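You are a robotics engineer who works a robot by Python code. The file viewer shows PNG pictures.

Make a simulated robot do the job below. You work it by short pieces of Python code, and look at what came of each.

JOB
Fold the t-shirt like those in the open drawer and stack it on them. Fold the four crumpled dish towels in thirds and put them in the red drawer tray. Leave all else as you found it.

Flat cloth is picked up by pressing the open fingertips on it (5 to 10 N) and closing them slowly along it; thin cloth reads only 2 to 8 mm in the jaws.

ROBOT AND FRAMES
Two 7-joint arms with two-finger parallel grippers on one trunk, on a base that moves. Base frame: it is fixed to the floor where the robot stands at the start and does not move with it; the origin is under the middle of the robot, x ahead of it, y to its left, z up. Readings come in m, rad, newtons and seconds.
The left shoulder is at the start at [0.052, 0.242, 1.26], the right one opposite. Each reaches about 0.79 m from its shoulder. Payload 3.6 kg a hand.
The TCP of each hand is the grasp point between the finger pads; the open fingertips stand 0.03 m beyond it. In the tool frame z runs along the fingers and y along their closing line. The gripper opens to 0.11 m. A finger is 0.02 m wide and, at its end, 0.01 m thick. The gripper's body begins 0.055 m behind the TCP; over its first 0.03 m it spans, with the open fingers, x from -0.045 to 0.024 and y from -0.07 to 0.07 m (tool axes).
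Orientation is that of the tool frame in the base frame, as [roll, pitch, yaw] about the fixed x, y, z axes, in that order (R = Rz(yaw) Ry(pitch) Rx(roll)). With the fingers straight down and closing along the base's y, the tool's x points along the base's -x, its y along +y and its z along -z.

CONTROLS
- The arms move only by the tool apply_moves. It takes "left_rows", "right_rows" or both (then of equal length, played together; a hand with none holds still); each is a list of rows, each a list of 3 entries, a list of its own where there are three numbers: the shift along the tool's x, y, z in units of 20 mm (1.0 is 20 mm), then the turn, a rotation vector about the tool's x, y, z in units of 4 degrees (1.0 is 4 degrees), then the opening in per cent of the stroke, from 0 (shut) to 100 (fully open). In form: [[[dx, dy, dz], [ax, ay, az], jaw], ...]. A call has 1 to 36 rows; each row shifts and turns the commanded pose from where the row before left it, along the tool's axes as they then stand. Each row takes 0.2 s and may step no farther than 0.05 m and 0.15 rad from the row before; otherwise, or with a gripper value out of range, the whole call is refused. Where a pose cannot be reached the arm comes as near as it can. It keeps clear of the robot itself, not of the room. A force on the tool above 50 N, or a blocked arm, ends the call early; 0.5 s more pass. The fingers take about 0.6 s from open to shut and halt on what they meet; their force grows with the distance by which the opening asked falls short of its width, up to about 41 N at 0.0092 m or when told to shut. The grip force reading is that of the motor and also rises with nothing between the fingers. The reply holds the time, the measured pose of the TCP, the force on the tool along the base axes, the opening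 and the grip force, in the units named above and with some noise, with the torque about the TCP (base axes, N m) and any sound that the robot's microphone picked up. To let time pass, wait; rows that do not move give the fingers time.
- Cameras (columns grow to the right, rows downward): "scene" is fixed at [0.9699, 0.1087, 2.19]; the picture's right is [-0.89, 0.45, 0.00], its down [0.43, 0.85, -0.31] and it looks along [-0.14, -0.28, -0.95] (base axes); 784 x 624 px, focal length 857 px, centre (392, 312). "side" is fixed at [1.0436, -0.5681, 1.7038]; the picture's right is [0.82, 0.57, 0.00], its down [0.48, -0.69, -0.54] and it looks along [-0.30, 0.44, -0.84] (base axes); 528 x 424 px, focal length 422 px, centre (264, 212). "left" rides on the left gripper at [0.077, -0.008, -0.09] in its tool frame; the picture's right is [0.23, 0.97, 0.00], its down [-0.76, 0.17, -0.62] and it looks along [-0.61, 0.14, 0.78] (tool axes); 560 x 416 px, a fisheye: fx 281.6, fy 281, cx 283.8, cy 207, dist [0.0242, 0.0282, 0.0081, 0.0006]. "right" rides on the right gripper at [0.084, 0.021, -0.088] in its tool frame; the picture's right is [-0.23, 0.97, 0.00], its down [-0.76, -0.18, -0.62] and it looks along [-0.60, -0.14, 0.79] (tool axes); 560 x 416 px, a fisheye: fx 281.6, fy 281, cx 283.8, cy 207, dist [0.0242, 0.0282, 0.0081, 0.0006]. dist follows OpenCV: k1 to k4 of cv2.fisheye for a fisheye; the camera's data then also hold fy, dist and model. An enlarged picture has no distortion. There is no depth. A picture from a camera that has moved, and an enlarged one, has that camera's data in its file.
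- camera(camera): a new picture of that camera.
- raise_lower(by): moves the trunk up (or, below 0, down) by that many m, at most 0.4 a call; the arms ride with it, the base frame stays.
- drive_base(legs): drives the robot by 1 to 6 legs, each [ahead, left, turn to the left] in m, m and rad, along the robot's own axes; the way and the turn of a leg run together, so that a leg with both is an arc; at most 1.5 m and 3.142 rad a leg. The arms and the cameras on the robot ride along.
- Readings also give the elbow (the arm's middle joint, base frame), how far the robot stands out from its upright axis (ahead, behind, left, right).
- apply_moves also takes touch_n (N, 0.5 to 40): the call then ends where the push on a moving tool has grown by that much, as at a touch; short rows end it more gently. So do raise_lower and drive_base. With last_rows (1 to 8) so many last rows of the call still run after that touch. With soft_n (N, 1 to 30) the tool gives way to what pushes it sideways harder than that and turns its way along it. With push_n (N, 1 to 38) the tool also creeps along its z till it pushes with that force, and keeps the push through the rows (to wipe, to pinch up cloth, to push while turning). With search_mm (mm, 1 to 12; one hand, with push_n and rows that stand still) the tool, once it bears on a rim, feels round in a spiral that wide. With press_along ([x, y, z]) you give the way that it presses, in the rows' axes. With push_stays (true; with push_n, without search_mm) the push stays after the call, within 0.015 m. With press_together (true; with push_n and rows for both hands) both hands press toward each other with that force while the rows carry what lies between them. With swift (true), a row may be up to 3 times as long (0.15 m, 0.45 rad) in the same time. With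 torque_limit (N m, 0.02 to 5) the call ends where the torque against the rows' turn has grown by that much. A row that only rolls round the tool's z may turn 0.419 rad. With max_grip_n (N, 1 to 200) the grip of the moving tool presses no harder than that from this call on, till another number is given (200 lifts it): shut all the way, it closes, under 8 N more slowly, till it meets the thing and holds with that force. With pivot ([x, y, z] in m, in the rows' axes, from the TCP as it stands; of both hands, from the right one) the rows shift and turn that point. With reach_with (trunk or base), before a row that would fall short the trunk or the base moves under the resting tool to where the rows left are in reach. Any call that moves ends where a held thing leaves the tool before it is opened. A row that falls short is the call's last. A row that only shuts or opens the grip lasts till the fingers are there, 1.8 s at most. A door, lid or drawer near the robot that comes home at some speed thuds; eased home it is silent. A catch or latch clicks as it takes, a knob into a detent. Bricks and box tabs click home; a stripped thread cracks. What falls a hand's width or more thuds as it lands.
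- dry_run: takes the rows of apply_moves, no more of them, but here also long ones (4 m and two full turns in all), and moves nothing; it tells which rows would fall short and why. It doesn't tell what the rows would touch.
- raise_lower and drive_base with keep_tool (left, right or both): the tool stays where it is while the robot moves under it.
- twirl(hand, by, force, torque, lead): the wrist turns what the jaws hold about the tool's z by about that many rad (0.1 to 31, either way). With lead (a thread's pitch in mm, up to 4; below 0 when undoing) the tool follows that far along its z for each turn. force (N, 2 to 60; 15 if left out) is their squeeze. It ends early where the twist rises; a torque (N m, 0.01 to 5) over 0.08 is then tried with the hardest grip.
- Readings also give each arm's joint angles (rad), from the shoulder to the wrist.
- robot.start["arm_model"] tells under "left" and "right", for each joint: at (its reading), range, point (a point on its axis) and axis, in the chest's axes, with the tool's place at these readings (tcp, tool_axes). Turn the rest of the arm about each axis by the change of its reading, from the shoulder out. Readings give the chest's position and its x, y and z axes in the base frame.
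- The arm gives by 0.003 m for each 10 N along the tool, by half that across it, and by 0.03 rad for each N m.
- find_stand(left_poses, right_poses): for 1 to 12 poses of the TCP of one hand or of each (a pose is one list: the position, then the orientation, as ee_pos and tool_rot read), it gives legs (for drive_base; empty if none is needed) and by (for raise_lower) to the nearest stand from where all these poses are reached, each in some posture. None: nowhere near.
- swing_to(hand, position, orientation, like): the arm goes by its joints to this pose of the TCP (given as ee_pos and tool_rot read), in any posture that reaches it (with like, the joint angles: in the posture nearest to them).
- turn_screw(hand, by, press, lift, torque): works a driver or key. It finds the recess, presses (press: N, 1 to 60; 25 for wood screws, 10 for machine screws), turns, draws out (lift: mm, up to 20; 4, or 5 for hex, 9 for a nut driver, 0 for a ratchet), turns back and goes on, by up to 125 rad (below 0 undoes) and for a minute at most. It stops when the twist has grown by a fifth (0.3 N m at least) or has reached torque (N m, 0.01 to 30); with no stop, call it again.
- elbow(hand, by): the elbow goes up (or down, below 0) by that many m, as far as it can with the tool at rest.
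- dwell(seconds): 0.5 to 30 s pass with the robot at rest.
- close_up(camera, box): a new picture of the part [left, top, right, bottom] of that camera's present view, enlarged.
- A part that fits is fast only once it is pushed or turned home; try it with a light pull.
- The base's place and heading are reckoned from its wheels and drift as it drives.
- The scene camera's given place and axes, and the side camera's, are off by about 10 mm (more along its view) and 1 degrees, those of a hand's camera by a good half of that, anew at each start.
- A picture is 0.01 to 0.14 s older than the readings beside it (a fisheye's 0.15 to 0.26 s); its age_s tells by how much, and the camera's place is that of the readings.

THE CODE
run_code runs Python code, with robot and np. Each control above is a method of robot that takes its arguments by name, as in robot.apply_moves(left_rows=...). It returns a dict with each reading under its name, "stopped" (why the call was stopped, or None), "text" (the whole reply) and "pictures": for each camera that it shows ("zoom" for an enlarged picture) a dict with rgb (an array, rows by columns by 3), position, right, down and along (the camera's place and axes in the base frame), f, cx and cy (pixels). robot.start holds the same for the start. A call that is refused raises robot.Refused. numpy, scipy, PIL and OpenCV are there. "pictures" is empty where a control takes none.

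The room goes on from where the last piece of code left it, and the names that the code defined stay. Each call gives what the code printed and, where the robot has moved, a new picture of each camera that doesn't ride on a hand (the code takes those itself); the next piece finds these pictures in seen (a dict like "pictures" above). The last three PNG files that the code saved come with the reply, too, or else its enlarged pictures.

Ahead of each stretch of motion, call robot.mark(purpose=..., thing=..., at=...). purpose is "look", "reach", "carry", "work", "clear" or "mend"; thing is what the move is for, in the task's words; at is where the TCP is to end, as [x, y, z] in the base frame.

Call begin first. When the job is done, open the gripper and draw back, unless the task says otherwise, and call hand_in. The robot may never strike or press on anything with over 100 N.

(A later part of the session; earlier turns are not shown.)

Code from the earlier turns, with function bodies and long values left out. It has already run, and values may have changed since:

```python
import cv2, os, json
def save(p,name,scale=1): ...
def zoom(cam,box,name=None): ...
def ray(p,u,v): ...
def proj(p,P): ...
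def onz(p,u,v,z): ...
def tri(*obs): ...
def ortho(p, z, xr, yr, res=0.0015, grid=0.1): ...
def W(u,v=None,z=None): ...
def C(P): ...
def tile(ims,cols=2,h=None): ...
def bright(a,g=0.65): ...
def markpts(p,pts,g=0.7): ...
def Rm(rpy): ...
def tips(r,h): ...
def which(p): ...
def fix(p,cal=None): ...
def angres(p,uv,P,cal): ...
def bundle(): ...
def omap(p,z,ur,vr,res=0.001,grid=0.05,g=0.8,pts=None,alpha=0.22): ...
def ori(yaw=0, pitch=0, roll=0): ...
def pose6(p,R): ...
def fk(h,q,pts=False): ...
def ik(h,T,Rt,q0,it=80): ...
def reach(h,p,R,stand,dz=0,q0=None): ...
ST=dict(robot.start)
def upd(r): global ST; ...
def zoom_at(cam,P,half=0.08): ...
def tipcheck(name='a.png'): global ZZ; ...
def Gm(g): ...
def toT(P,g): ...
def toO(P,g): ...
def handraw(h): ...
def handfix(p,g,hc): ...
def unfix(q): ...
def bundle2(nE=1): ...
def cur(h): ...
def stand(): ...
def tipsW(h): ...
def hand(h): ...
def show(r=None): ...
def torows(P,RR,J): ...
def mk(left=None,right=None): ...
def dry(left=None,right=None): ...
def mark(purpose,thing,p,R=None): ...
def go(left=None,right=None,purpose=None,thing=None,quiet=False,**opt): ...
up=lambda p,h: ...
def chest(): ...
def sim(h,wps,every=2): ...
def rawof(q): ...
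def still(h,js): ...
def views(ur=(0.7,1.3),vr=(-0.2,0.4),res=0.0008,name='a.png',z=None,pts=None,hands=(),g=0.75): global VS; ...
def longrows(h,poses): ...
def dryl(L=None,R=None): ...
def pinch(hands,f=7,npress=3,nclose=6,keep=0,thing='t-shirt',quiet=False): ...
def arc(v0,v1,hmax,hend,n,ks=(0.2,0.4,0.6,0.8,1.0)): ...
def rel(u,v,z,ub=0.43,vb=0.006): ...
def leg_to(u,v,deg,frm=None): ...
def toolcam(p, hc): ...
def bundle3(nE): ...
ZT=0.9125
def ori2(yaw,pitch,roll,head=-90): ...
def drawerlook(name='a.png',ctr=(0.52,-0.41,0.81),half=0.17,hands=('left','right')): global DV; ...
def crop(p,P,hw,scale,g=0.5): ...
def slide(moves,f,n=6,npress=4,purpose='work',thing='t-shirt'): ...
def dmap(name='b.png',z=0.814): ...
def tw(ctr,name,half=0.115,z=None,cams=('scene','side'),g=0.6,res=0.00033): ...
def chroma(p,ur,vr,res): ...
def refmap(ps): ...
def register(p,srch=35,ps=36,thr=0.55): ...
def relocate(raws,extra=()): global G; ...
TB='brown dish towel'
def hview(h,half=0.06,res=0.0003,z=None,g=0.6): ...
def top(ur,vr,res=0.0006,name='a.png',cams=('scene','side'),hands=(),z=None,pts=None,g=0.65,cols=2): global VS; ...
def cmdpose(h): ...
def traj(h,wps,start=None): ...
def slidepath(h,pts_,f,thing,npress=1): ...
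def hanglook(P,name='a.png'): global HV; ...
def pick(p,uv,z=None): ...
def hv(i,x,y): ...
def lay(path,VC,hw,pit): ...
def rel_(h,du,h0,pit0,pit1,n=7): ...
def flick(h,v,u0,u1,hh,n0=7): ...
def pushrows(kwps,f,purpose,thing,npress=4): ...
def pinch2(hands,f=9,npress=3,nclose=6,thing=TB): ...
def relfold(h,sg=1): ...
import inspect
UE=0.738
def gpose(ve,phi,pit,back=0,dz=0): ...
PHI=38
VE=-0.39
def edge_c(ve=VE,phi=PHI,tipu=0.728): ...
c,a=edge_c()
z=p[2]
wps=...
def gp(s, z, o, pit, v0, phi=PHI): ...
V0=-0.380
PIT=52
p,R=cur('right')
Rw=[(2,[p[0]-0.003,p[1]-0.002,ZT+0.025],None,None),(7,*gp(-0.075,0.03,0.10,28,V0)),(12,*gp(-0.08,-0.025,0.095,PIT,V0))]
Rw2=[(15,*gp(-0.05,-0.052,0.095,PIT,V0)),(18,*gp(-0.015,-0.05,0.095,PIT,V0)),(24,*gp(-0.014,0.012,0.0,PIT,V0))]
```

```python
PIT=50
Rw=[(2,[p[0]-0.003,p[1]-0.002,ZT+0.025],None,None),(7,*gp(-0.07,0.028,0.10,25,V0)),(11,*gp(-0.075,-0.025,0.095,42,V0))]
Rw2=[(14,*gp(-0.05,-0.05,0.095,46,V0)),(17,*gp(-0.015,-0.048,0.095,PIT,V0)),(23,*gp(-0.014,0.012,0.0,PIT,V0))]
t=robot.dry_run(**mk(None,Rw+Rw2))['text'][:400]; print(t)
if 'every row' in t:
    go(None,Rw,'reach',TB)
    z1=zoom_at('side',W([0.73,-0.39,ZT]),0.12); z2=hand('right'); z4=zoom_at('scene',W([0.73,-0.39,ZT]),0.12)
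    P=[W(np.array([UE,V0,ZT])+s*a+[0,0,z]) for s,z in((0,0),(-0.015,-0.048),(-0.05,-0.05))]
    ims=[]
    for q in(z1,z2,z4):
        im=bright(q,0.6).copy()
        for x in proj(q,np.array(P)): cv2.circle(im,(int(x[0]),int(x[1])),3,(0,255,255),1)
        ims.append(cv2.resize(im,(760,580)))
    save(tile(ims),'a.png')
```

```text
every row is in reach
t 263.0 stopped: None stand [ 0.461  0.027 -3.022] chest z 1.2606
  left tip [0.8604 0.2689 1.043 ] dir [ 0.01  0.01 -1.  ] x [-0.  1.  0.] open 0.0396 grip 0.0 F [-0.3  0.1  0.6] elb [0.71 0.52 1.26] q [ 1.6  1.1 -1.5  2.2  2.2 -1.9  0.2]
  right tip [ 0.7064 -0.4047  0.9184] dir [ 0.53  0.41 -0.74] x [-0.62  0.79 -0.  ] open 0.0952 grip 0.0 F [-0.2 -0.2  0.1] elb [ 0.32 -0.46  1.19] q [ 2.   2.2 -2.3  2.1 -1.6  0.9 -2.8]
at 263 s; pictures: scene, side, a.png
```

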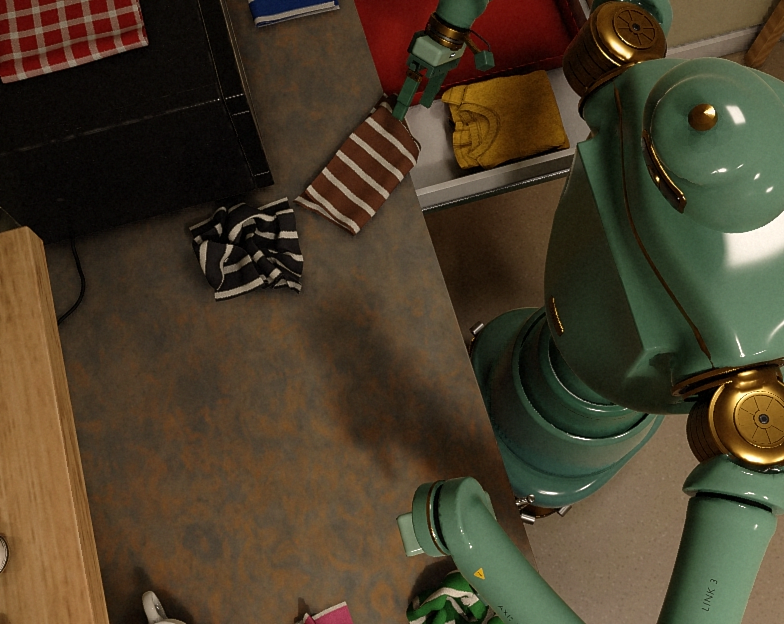

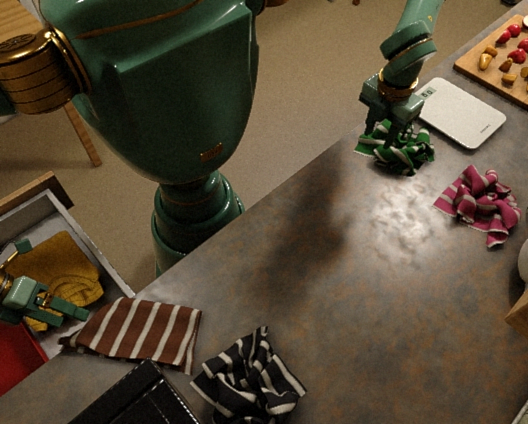

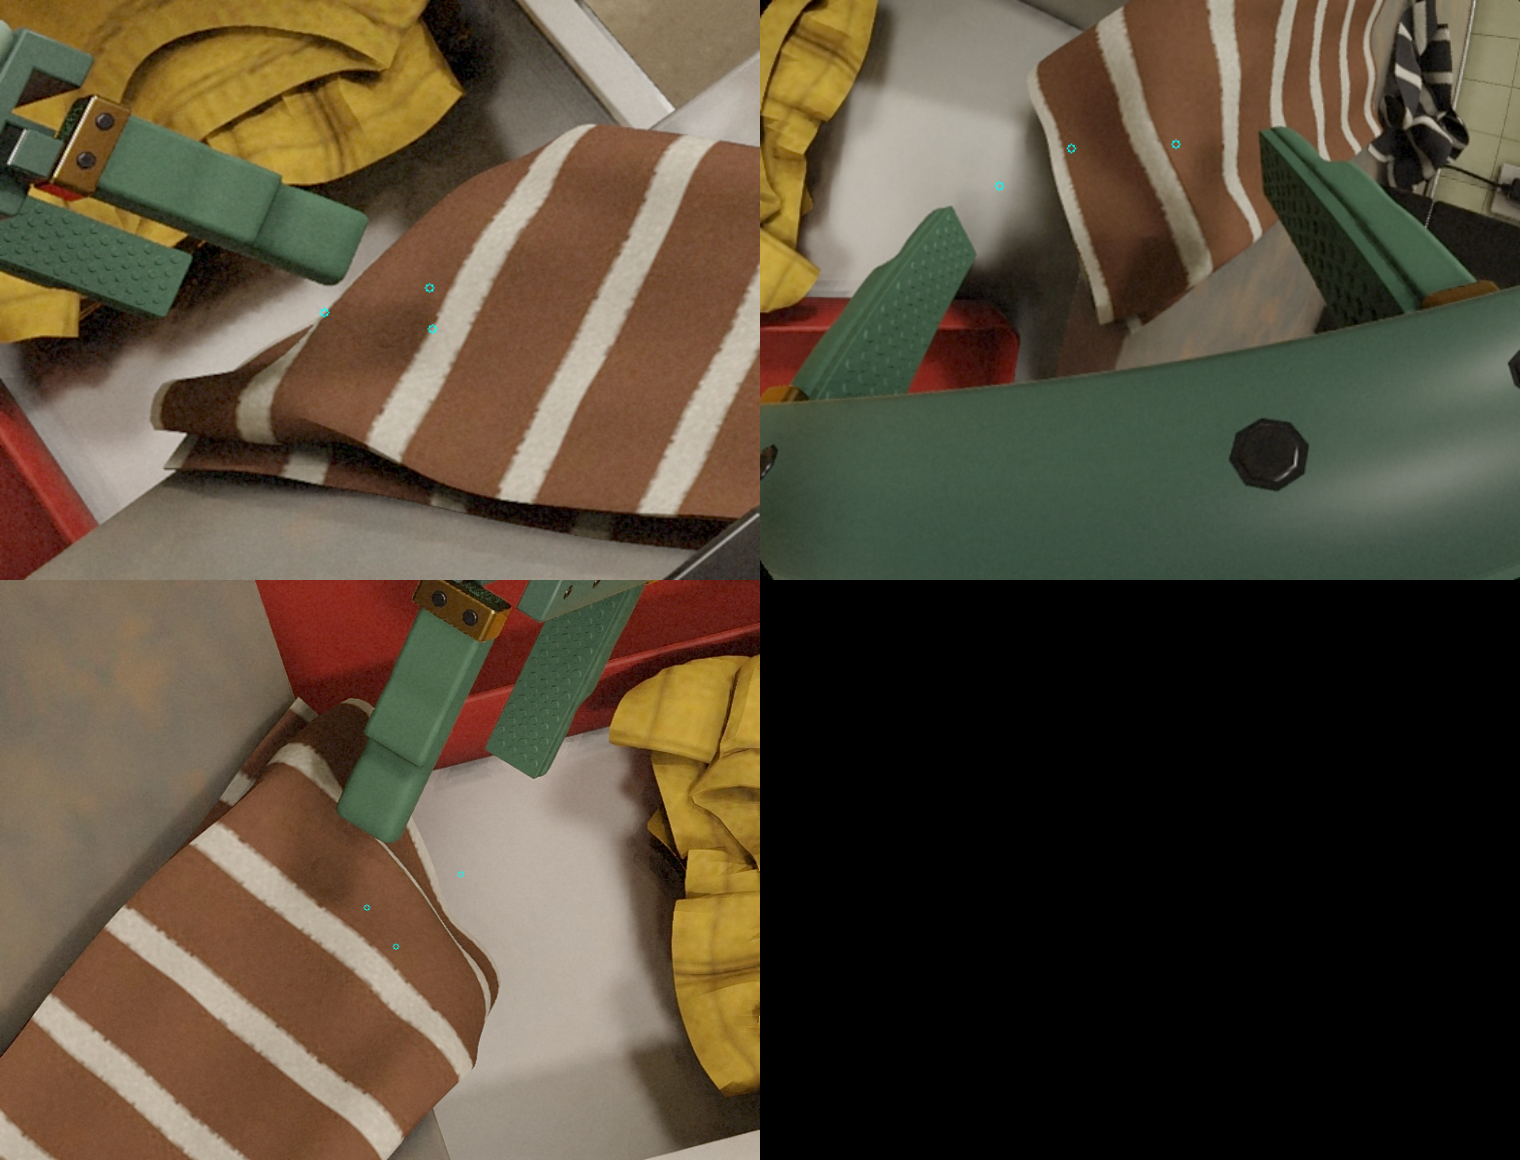

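```python
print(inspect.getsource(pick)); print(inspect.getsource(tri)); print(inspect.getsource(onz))
def ray_at_u(p,uv,u):
    A=C(onz(p,uv,0.9)); B=C(onz(p,uv,0.8)); t=(u-A[0])/(B[0]-A[0]); return A+t*(B-A)
H,Wd=z2['rgb'].shape[:2]
ims=bright(z4,0.6).copy()
for px in ((1030,75),(1052,150),(1068,215),(1085,275),(1100,320)):
    uv=((px[0]-760)*Wd/760,px[1]*H/580)
    out=[]
    for u in(0.69,0.70,0.71,0.72,0.73):
        P=ray_at_u(z2,uv,u); out.append(np.round(P-[0,0,ZT],3)); x=proj(z4,W(P)[None])[0]
        cv2.circle(ims,(int(x[0]),int(x[1])),2,(0,255,255) if u!=0.71 else (255,0,0),-1)
    print(px,*out)
for px in((1075,290),(1058,370),(1118,365),(1130,335)):
    uv=((px[0]-760)*Wd/760,px[1]*H/580); print(px,np.round(ray_at_u(z2,uv,0.738)-[0,0,ZT],3))
save(tile([ims,cv2.resize(bright(z2,0.5),(784,624))]),'a.png')
```

```text
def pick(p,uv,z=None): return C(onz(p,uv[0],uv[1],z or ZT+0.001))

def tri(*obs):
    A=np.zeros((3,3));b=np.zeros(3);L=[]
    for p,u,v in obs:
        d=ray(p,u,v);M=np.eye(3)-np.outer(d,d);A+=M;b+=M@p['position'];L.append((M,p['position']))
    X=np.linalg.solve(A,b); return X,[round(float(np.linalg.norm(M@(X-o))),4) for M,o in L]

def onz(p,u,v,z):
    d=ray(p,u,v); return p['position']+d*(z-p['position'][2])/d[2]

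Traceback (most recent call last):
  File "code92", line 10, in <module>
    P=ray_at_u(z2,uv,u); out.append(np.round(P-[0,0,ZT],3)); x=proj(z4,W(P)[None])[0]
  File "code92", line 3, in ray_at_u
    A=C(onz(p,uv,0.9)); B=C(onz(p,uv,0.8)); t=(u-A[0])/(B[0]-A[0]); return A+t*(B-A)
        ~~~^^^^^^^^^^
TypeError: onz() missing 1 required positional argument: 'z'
at 263 s; pictures: none, as the robot has not moved
```

```python
def ray_at_u(p,uv,u):
    A=C(onz(p,uv[0],uv[1],0.9)); B=C(onz(p,uv[0],uv[1],0.8)); t=(u-A[0])/(B[0]-A[0]); return A+t*(B-A)
ims=bright(z4,0.6).copy()
for px in ((1030,75),(1052,150),(1068,215),(1085,275),(1100,320)):
    uv=((px[0]-760)*Wd/760,px[1]*H/580)
    out=[]
    for u in(0.69,0.70,0.71,0.72,0.73):
        P=ray_at_u(z2,uv,u); out.append(np.round(P-[0,0,ZT],3)); x=proj(z4,W(P)[None])[0]
        cv2.circle(ims,(int(x[0]),int(x[1])),2,(0,255,255) if u!=0.71 else (255,0,0),-1)
    print(px,*out)
for px in((1075,290),(1058,370),(1118,365),(1130,335)):
    uv=((px[0]-760)*Wd/760,px[1]*H/580); print(px,np.round(ray_at_u(z2,uv,0.738)-[0,0,ZT],3))
save(tile([ims,cv2.resize(bright(z2,0.5),(784,624))]),'a.png')
```

```text
(1030, 75) [ 0.69  -0.371 -0.028] [ 0.7   -0.365 -0.052] [ 0.71  -0.36  -0.076] [ 0.72  -0.354 -0.1  ] [ 0.73  -0.349 -0.124]
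(1052, 150) [ 0.69  -0.395  0.002] [ 0.7   -0.394 -0.017] [ 0.71  -0.393 -0.035] [ 0.72  -0.392 -0.054] [ 0.73  -0.391 -0.072]
(1068, 215) [ 0.69  -0.41   0.017] [ 0.7   -0.412  0.002] [ 0.71  -0.413 -0.013] [ 0.72  -0.415 -0.028] [ 0.73  -0.417 -0.044]
(1085, 275) [ 0.69  -0.421  0.03 ] [ 0.7   -0.425  0.017] [ 0.71  -0.429  0.004] [ 0.72  -0.433 -0.009] [ 0.73  -0.436 -0.022]
(1100, 320) [ 0.69  -0.428  0.039] [ 0.7   -0.433  0.027] [ 0.71  -0.438  0.016] [ 0.72  -0.444  0.005] [ 0.73  -0.449 -0.006]
(1075, 290) [ 0.738 -0.448 -0.037]
(1058, 370) [ 0.738 -0.488 -0.036]
(1118, 365) [ 0.738 -0.465  0.002]
(1130, 335) [ 0.738 -0.451  0.004]
at 263 s; pictures: a.png
```

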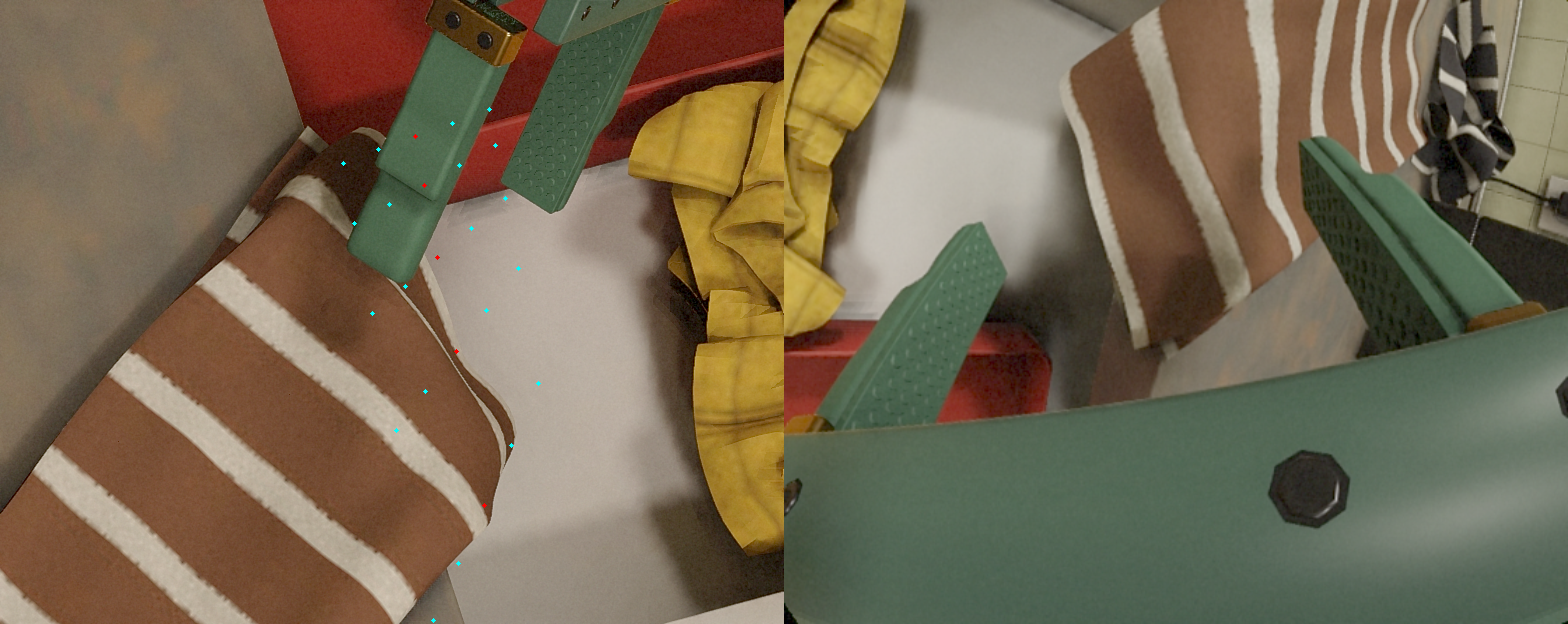

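```python
def gq(du,z,o,pit,v0,phi): return gp(du/np.cos(np.radians(phi)),z,o,pit,v0,phi)
for ph,pit in((25,52),(28,50),(30,50),(34,50)):
    v0=-0.388
    Rw2=[(3,*gq(-0.042,-0.058,0.11,pit-5,v0,(ph+38)/2)),(6,*gq(-0.010,-0.061,0.11,pit,v0,ph)),(9,*gq(-0.009,-0.042,0.11,pit,v0,ph)),(11,*gq(-0.017,-0.026,0.10,pit,v0,ph)),(13,*gq(-0.021,-0.008,0.085,pit,v0,ph)),(15,*gq(-0.016,0.004,0.07,pit,v0,ph))]
    t=robot.dry_run(**mk(None,Rw2))['text'][:200]; print(ph,pit,t)
    if 'every row' in t: break
def glook(ctr=(0.73,-0.39,ZT),half=0.09):
    global GV
    GV=[zoom_at('side',W(list(ctr)),half),hand('right'),zoom_at('scene',W(list(ctr)),half)]
    GV.append(zoom('right',[150,40,430,248]))
    save(tile([cv2.resize(bright(q,0.6),(740,560)) for q in GV]),'a.png')
if 'every row' in t:
    go(None,Rw2,'reach',TB); glook()
```

```text
25 52 every row is in reach
t 266.5 stopped: None stand [ 0.461  0.027 -3.022] chest z 1.2611
  left tip [0.8603 0.2689 1.0428] dir [ 0.    0.01 -1.  ] x [-0.  1.  0.] open 0.0396 grip 0.0 F [-0.4 -0.2  0.6] elb [0.71 0.52 1.26] q [ 1.6  1.1 -1.5  2.2  2.2 -1.9  0.2]
  right tip [ 0.7416 -0.3865  0.9437] dir [ 0.71  0.33 -0.62] x [-0.42  0.91  0.  ] open 0.0696 grip 0.0 F [-0.1 -0.2 -0.1] elb [ 0.35 -0.5   1.25] q [ 1.6  2.1 -2.2  2.2 -1.1  0.2 -2.8]
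at 267 s; pictures: scene, side, a.png
```

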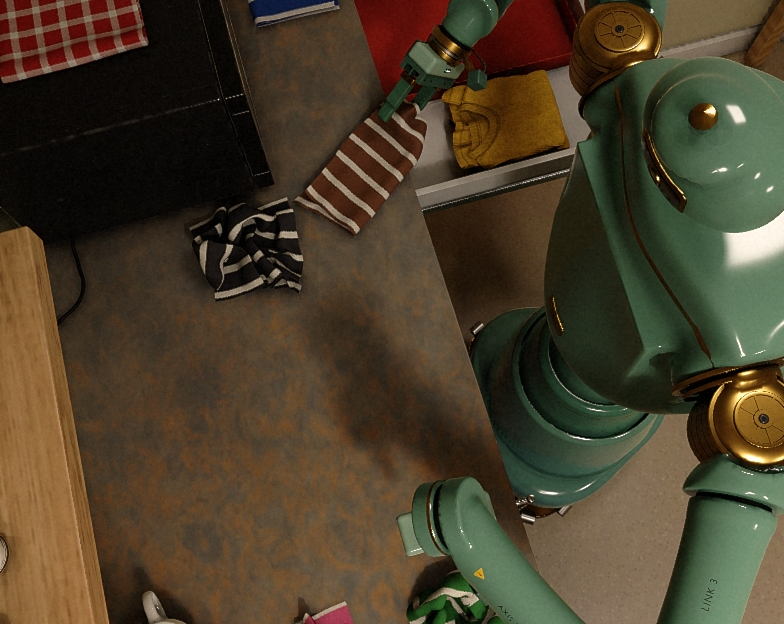

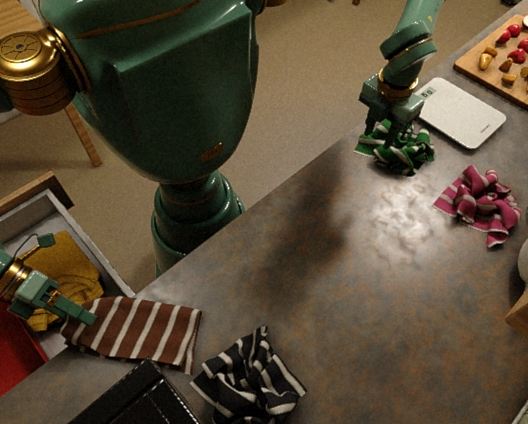

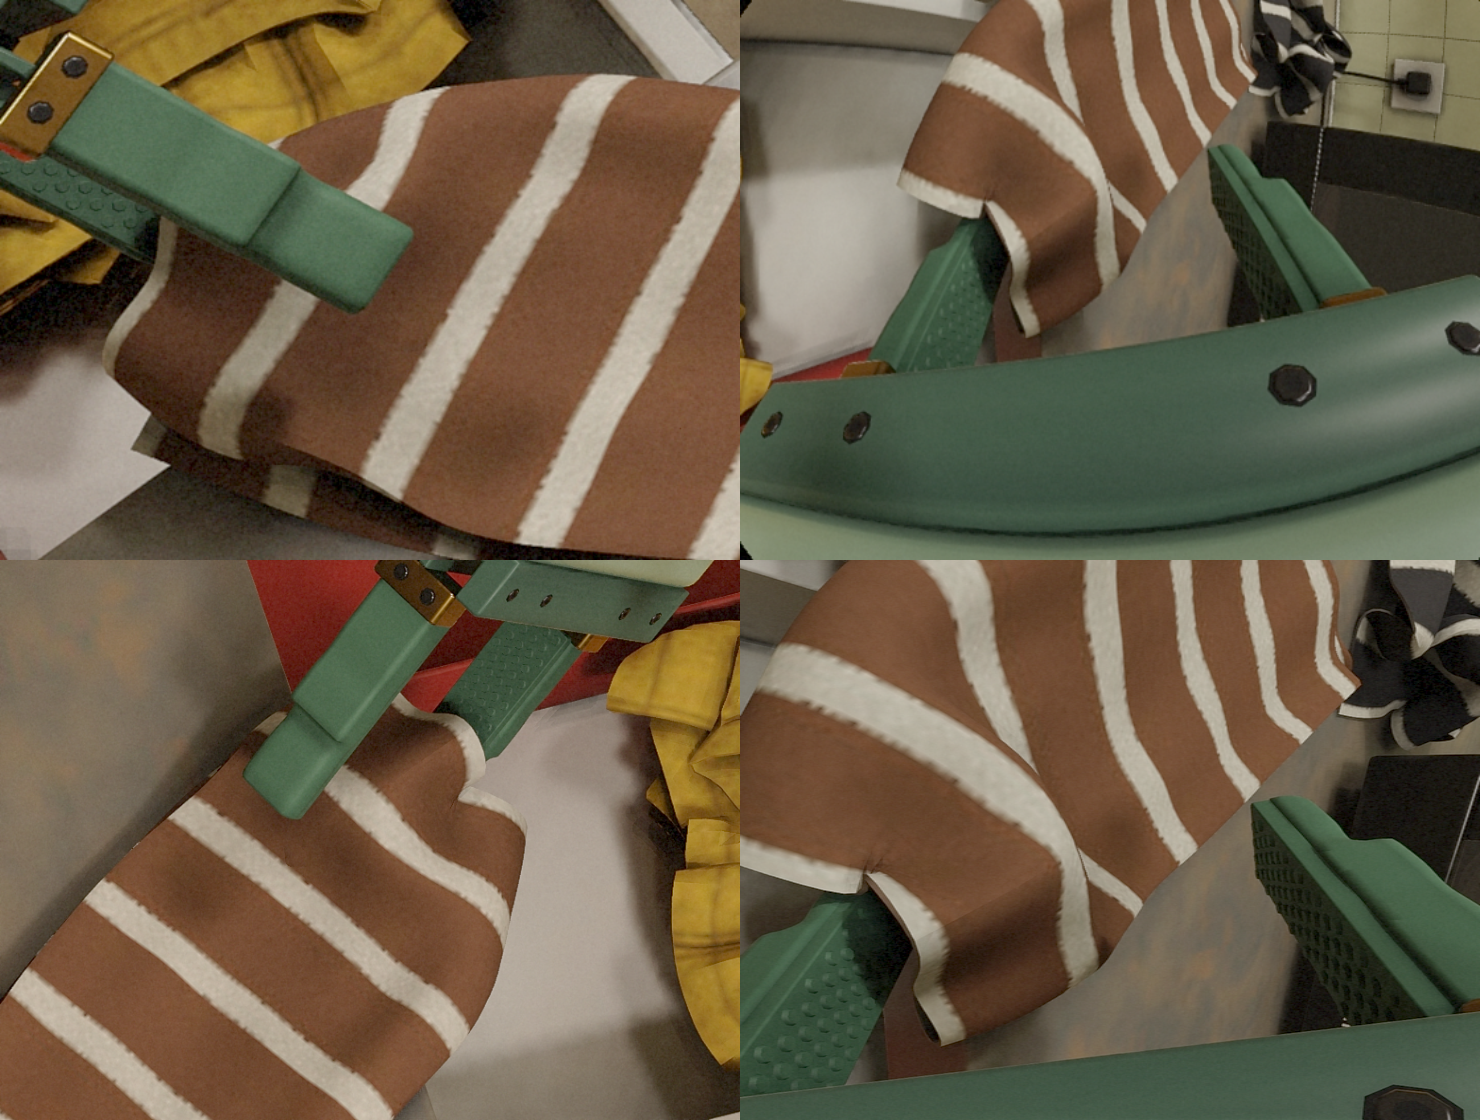

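```python
ph,pit=25,52
go(None,[(2,*gq(-0.008,0.010,0.062,pit,v0,ph)),(5,*gq(0.004,0.012,0.045,pit,v0,ph))],'reach',TB); glook()
```

```text
t 268.0 stopped: None stand [ 0.461  0.027 -3.022] chest z 1.2611
  left tip [0.8604 0.2689 1.0428] dir [ 0.    0.01 -1.  ] x [-0.  1.  0.] open 0.0396 grip 0.1 F [-0.6 -0.2  0.6] elb [0.71 0.52 1.26] q [ 1.6  1.1 -1.5  2.2  2.2 -1.9  0.2]
  right tip [ 0.7545 -0.3798  0.9431] dir [ 0.72  0.33 -0.61] x [-0.42  0.91 -0.  ] open 0.0448 grip 0.1 F [-0.1 -0.2  0.4] elb [ 0.37 -0.51  1.26] q [ 1.5  2.  -2.2  2.3 -1.1  0.1 -2.7]
at 268 s; pictures: scene, side, a.png
```

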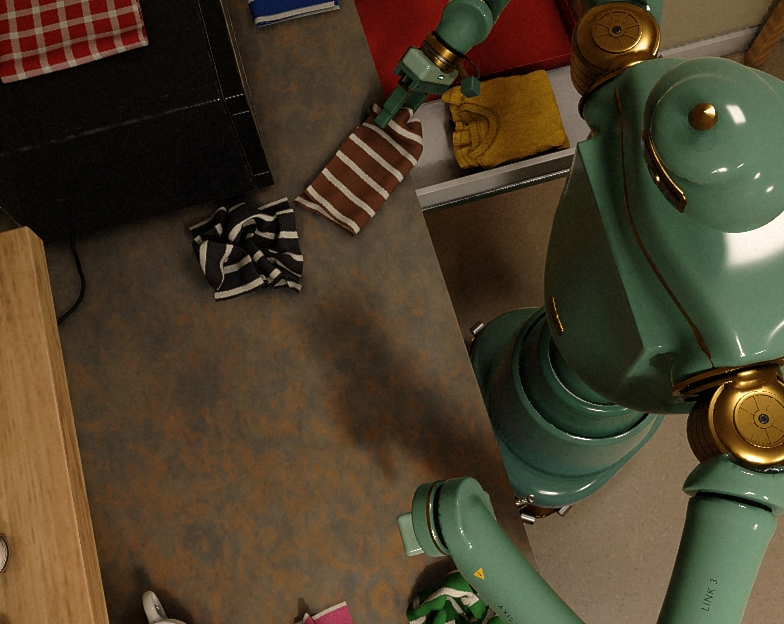

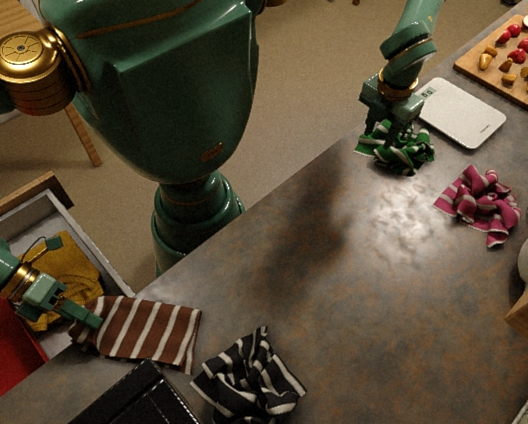

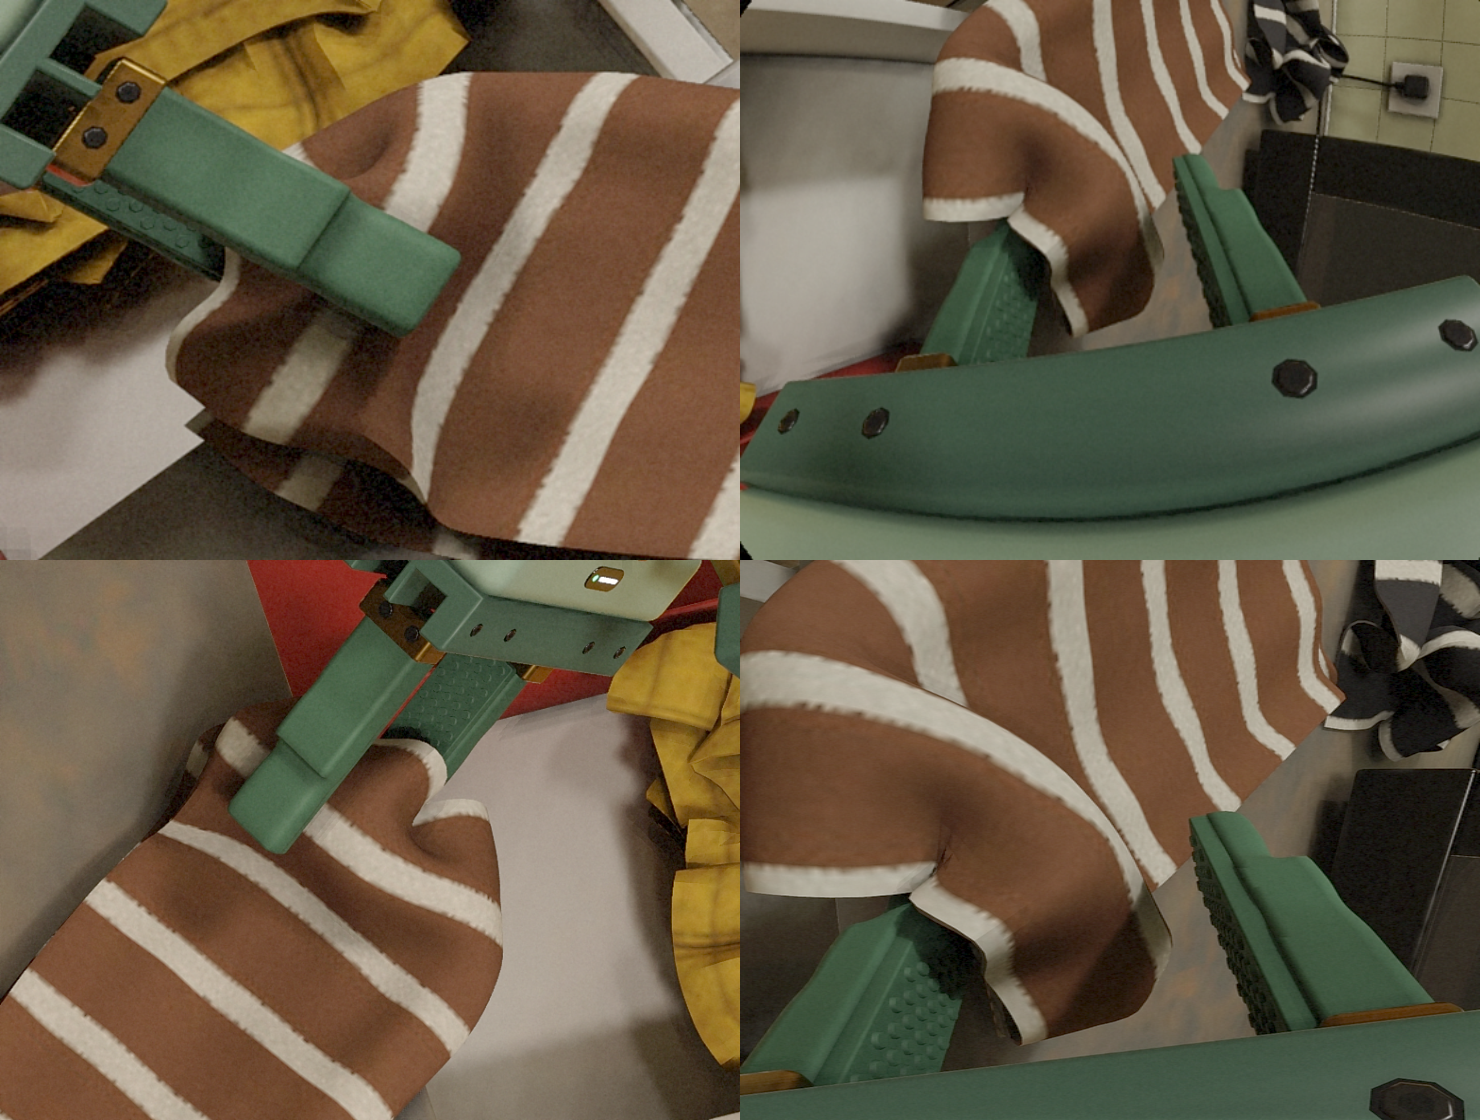

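```python
p,R=cur('right')
go(None,[(4,p+[-0.002,-0.001,-0.004],None,0.0),(6,None,None,0.0)],'work',TB)
print(ST['right_opening'],ST['right_grip_force'])
if ST['right_opening']>0.002:
    go(None,[(6,[0.757,-0.378,ZT+0.075],ori2(-90,38,0,head=25),0)],'carry',TB)
glook((0.76,-0.37,ZT+0.03),0.12)
```

```text
t 269.9 stopped: None stand [ 0.461  0.027 -3.022] chest z 1.2611
  left tip [0.8604 0.2689 1.0428] dir [ 0.    0.01 -1.  ] x [-0.  1.  0.] open 0.0396 grip 0.1 F [-0.4  0.   0.5] elb [0.71 0.52 1.26] q [ 1.6  1.1 -1.5  2.2  2.2 -1.9  0.2]
  right tip [ 0.7528 -0.381   0.9391] dir [ 0.72  0.33 -0.61] x [-0.42  0.91 -0.  ] open 0.0116 grip 41.2 F [-0.2 -0.4  0.3] elb [ 0.37 -0.5   1.25] q [ 1.5  2.  -2.2  2.2 -1.1  0.1 -2.7]
0.0116 41.2
t 271.7 stopped: None stand [ 0.461  0.027 -3.022] chest z 1.2611
  left tip [0.8601 0.2685 1.043 ] dir [ 0.    0.01 -1.  ] x [-0.  1.  0.] open 0.0396 grip 0.1 F [-0.6 -0.1  0.8] elb [0.71 0.52 1.26] q [ 1.6  1.1 -1.5  2.2  2.2 -1.9  0.2]
  right tip [ 0.7573 -0.3785  0.9874] dir [ 0.56  0.26 -0.79] x [-0.42  0.91 -0.  ] open 0.0112 grip 41.1 F [0.2 0.2 0.1] elb [ 0.48 -0.5   1.4 ] q [ 0.2  2.1 -1.   2.4 -0.6 -0.1 -2.6]
at 272 s; pictures: scene, side, a.png
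```

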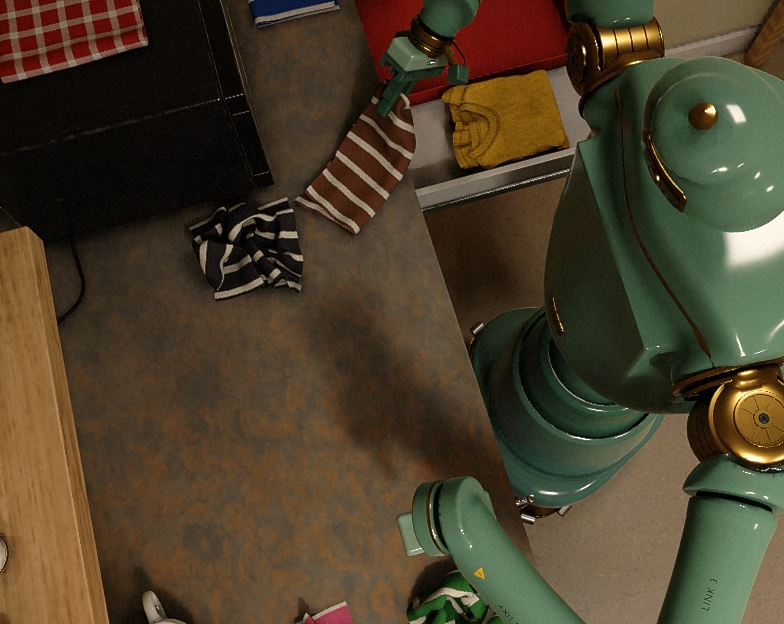

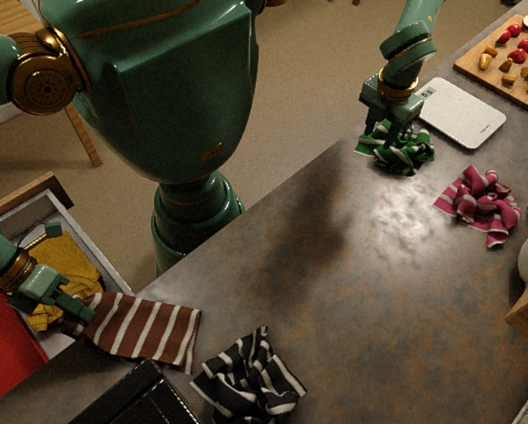

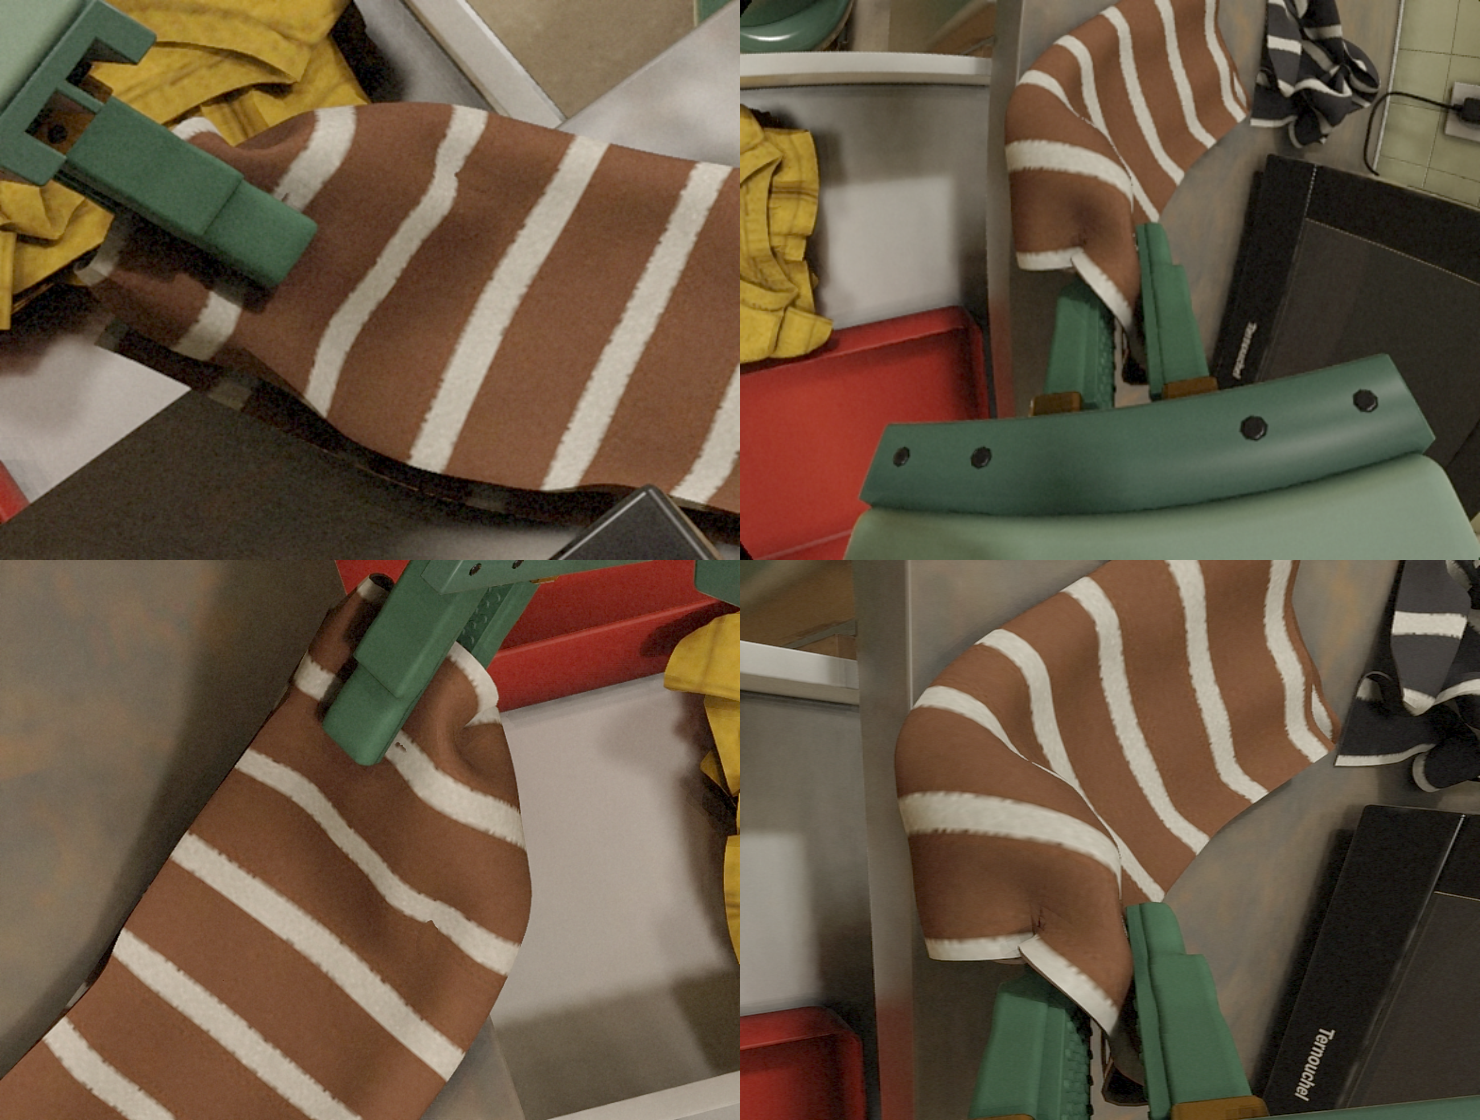

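```python
Rw=[(4,[0.765,-0.39,ZT+0.165],ori2(-90,20,-2,head=23),0),(9,[0.76,-0.44,ZT+0.255],ori2(-90,4,-7,head=15),0),(15,[0.705,-0.61,ZT+0.235],ori(-87,0,-9),0),(21,[0.69,-0.705,1.06],ori(-90,0,-9),0)]
Rw2=[(24,[0.68,-0.712,0.99],None,0),(32,[0.58,-0.712,0.87],None,0),(36,[0.49,-0.712,0.79],None,0)]
t=robot.dry_run(**mk(None,Rw+Rw2))['text'][:300]; print(t)
if 'every row' in t:
    go(None,Rw,'carry',TB)
    GV=[hand('right'),zoom('right',[120,0,440,238])]
    save(tile([cv2.resize(bright(q,0.6),(740,560)) for q in GV]),'a.png')
```

```text
every row is in reach
t 276.4 stopped: None stand [ 0.461  0.027 -3.022] chest z 1.262
  left tip [0.8601 0.2694 1.0431] dir [ 0.    0.01 -1.  ] x [-0.  1.  0.] open 0.0396 grip 0.0 F [-0.5 -0.   0.7] elb [0.71 0.52 1.26] q [ 1.6  1.1 -1.5  2.2  2.2 -1.9  0.2]
  right tip [ 0.6898 -0.7054  1.0602] dir [-0.   -0.16 -0.99] x [-0.    0.99 -0.16] open 0.0088 grip 42.1 F [ 0.2  0.2 -0.5] elb [ 0.47 -0.5   1.39] q [ 0.3  2.1 -0.8  1.4 -1.5  1.2 -2.4]
at 277 s; pictures: scene, side, a.png
```

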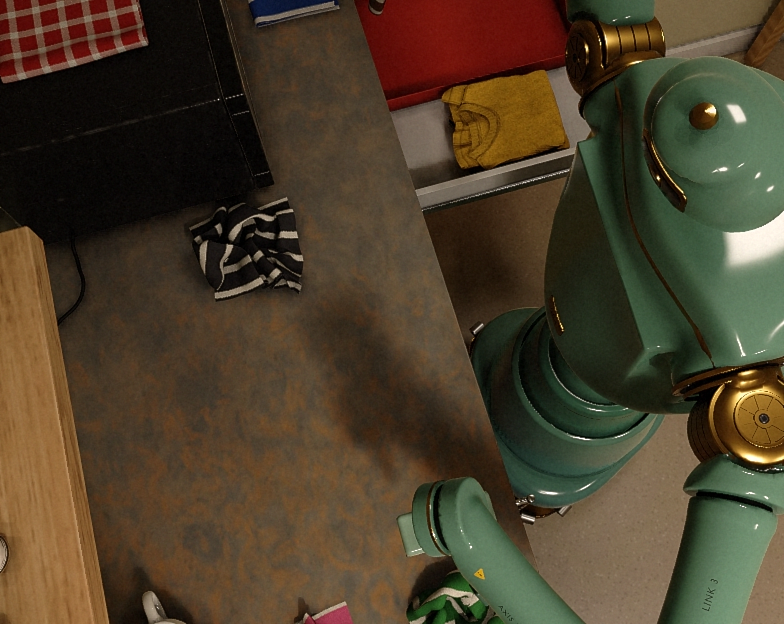

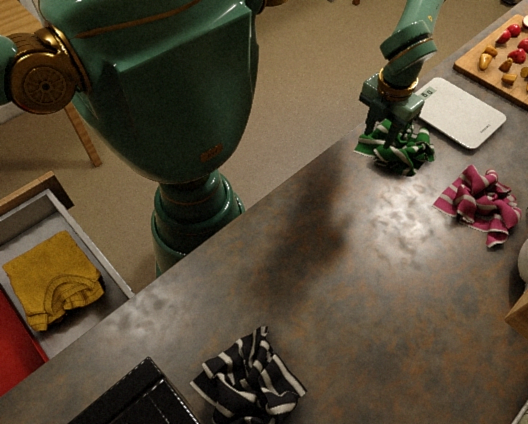

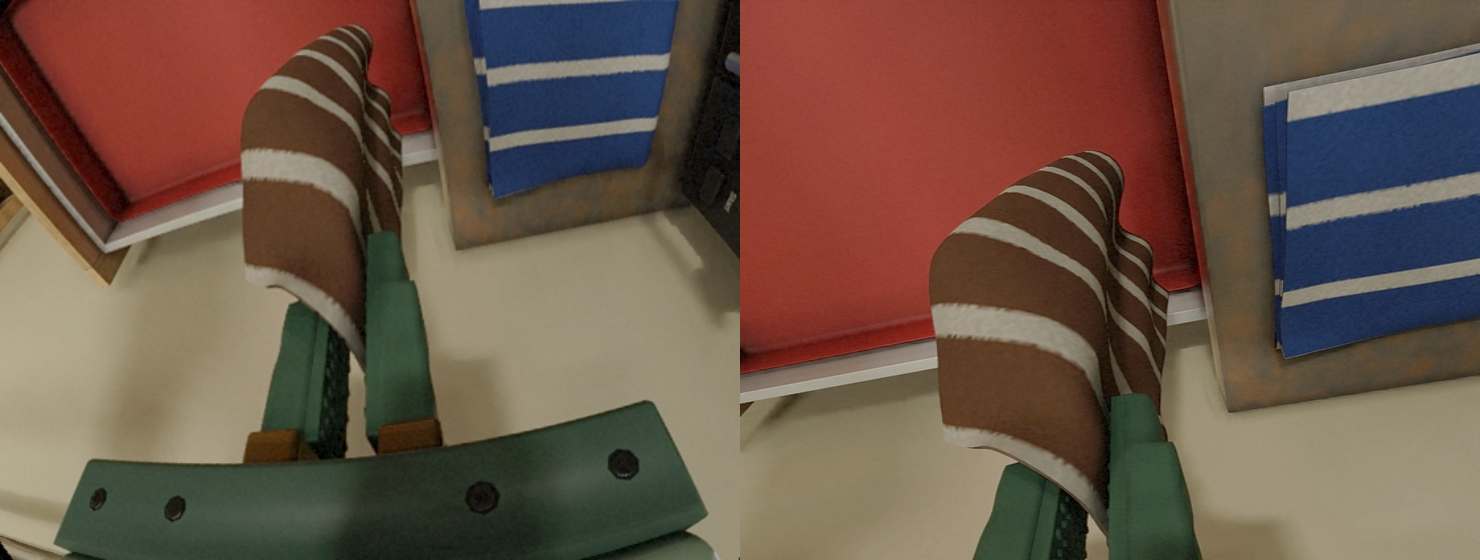

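```python
q=GV[0]; H,Wd=q['rgb'].shape[:2]
def pk(px,z,q=None,sz=(740,560)):
    q=q or GV[0]; H,Wd=q['rgb'].shape[:2]; return np.round(C(onz(q,px[0]*Wd/sz[0],px[1]*H/sz[1],z)),3)
for nm,px,zs in(('low L',(362,27),(0.83,0.85,0.87)),('low mid',(368,75),(0.83,0.85)),('low R',(388,95),(0.83,0.85)),('low R2',(400,135),(0.83,0.85)),('tray fr floor',(132,203),(0.76,0.77)),('tray rt floor',(235,170),(0.76,0.77)),('tray rt floor',(415,115),(0.76,0.77)),('rim fr',(118,222),(0.81,0.84)),('rim back',(428,133),(0.81,0.84))):
    print(nm,[pk(px,z) for z in zs])
zs=zoom('scene',[330,0,450,96])
im=bright(q,0.6).copy()
def drawrect(im,q,u0,u1,v0,v1,z,col=(0,255,255)):
    P=[]
    for (a0,b0),(a1,b1) in zip([(u0,v0),(u1,v0),(u1,v1),(u0,v1)],[(u1,v0),(u1,v1),(u0,v1),(u0,v0)]):
        P+=[W(np.array([a0+(a1-a0)*t,b0+(b1-b0)*t,z])) for t in np.linspace(0,1,12)]
    cv2.polylines(im,[np.round(proj(q,np.array(P))).astype(np.int32)],True,col,1)
drawrect(im,q,0.45,0.70,-0.77,-0.654,0.765); drawrect(im,q,0.338,0.738,-0.785,-0.517,0.765,(255,255,0))
save(tile([cv2.resize(im,(840,624)),bright(zs,0.5)]),'a.png')
```

```text
low L [array([ 0.705, -0.67 ,  0.83 ]), array([ 0.705, -0.666,  0.85 ]), array([ 0.706, -0.663,  0.87 ])]
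low mid [array([ 0.7  , -0.712,  0.83 ]), array([ 0.701, -0.705,  0.85 ])]
low R [array([ 0.713, -0.734,  0.83 ]), array([ 0.713, -0.726,  0.85 ])]
low R2 [array([ 0.715, -0.776,  0.83 ]), array([ 0.715, -0.766,  0.85 ])]
tray fr floor [array([ 0.34 , -0.794,  0.76 ]), array([ 0.349, -0.789,  0.77 ])]
tray rt floor [array([ 0.51 , -0.799,  0.76 ]), array([ 0.516, -0.795,  0.77 ])]
tray rt floor [array([ 0.737, -0.79 ,  0.76 ]), array([ 0.736, -0.785,  0.77 ])]
rim fr [array([ 0.346, -0.788,  0.81 ]), array([ 0.378, -0.773,  0.84 ])]
rim back [array([ 0.744, -0.79 ,  0.81 ]), array([ 0.741, -0.774,  0.84 ])]
at 277 s; pictures: a.png
```

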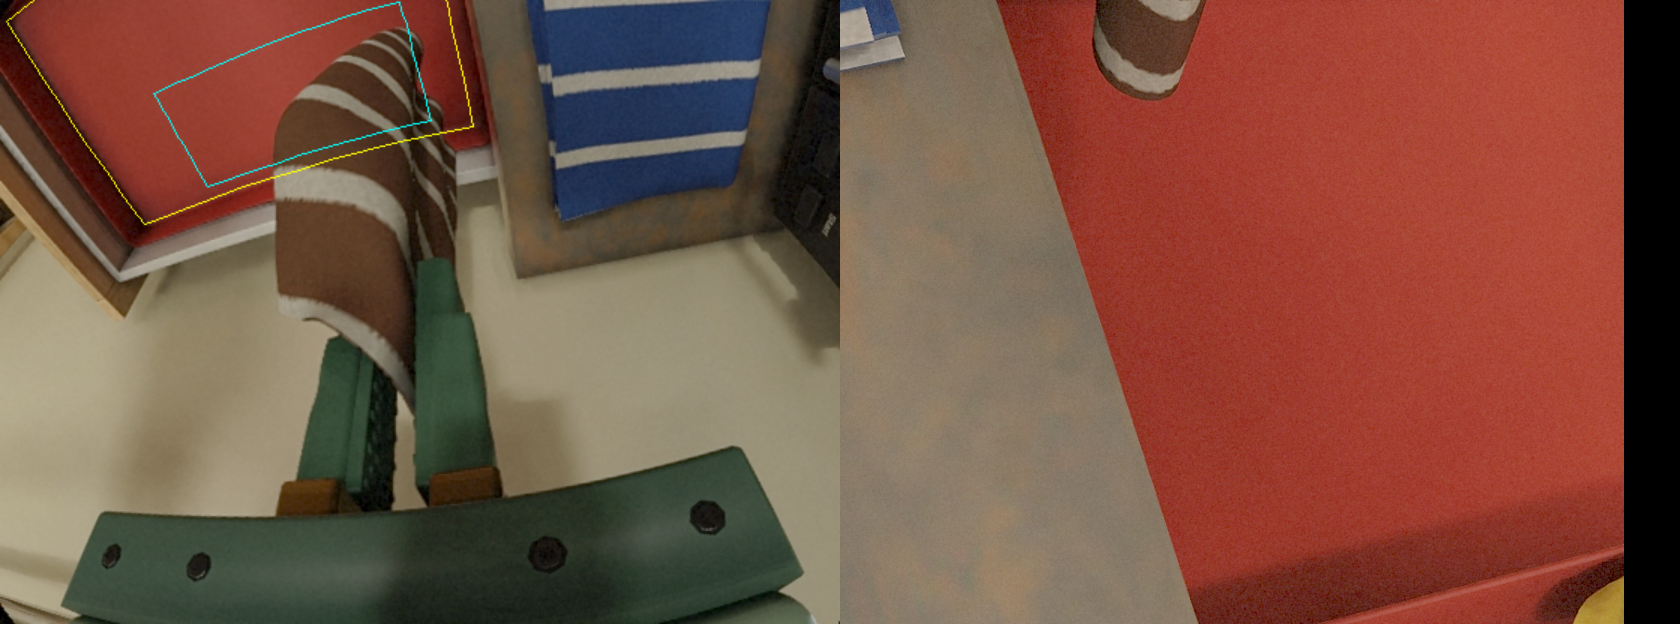

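```python
zs=fix(zs)
X,e=tri((zs,300,97),(q,362*Wd/740,26*H/560)); print(C(X),e)
# tray floor: front-left floor corner from scene and hand pictures is not shared; use earlier estimate
Rw=[(3,[0.685,-0.701,1.0],ori(-90,0,-9),0),(6,[0.655,-0.701,0.965],None,0),(10,[0.60,-0.702,0.915],None,0),(14,[0.535,-0.703,0.85],ori(-90,3,-9),0),(18,[0.487,-0.705,0.80],ori(-90,6,-9),0)]
print(robot.dry_run(**mk(None,Rw+[(21,[0.47,-0.705,0.785],ori(-90,8,-9),0),(25,[0.43,-0.705,0.80],ori(-90,8,-9),0.03)]))['text'][:400])
```

```text
[ 0.7029 -0.6655  0.8463] [0.0027, 0.0027]
every row is in reach
at 277 s; pictures: scene, side
```

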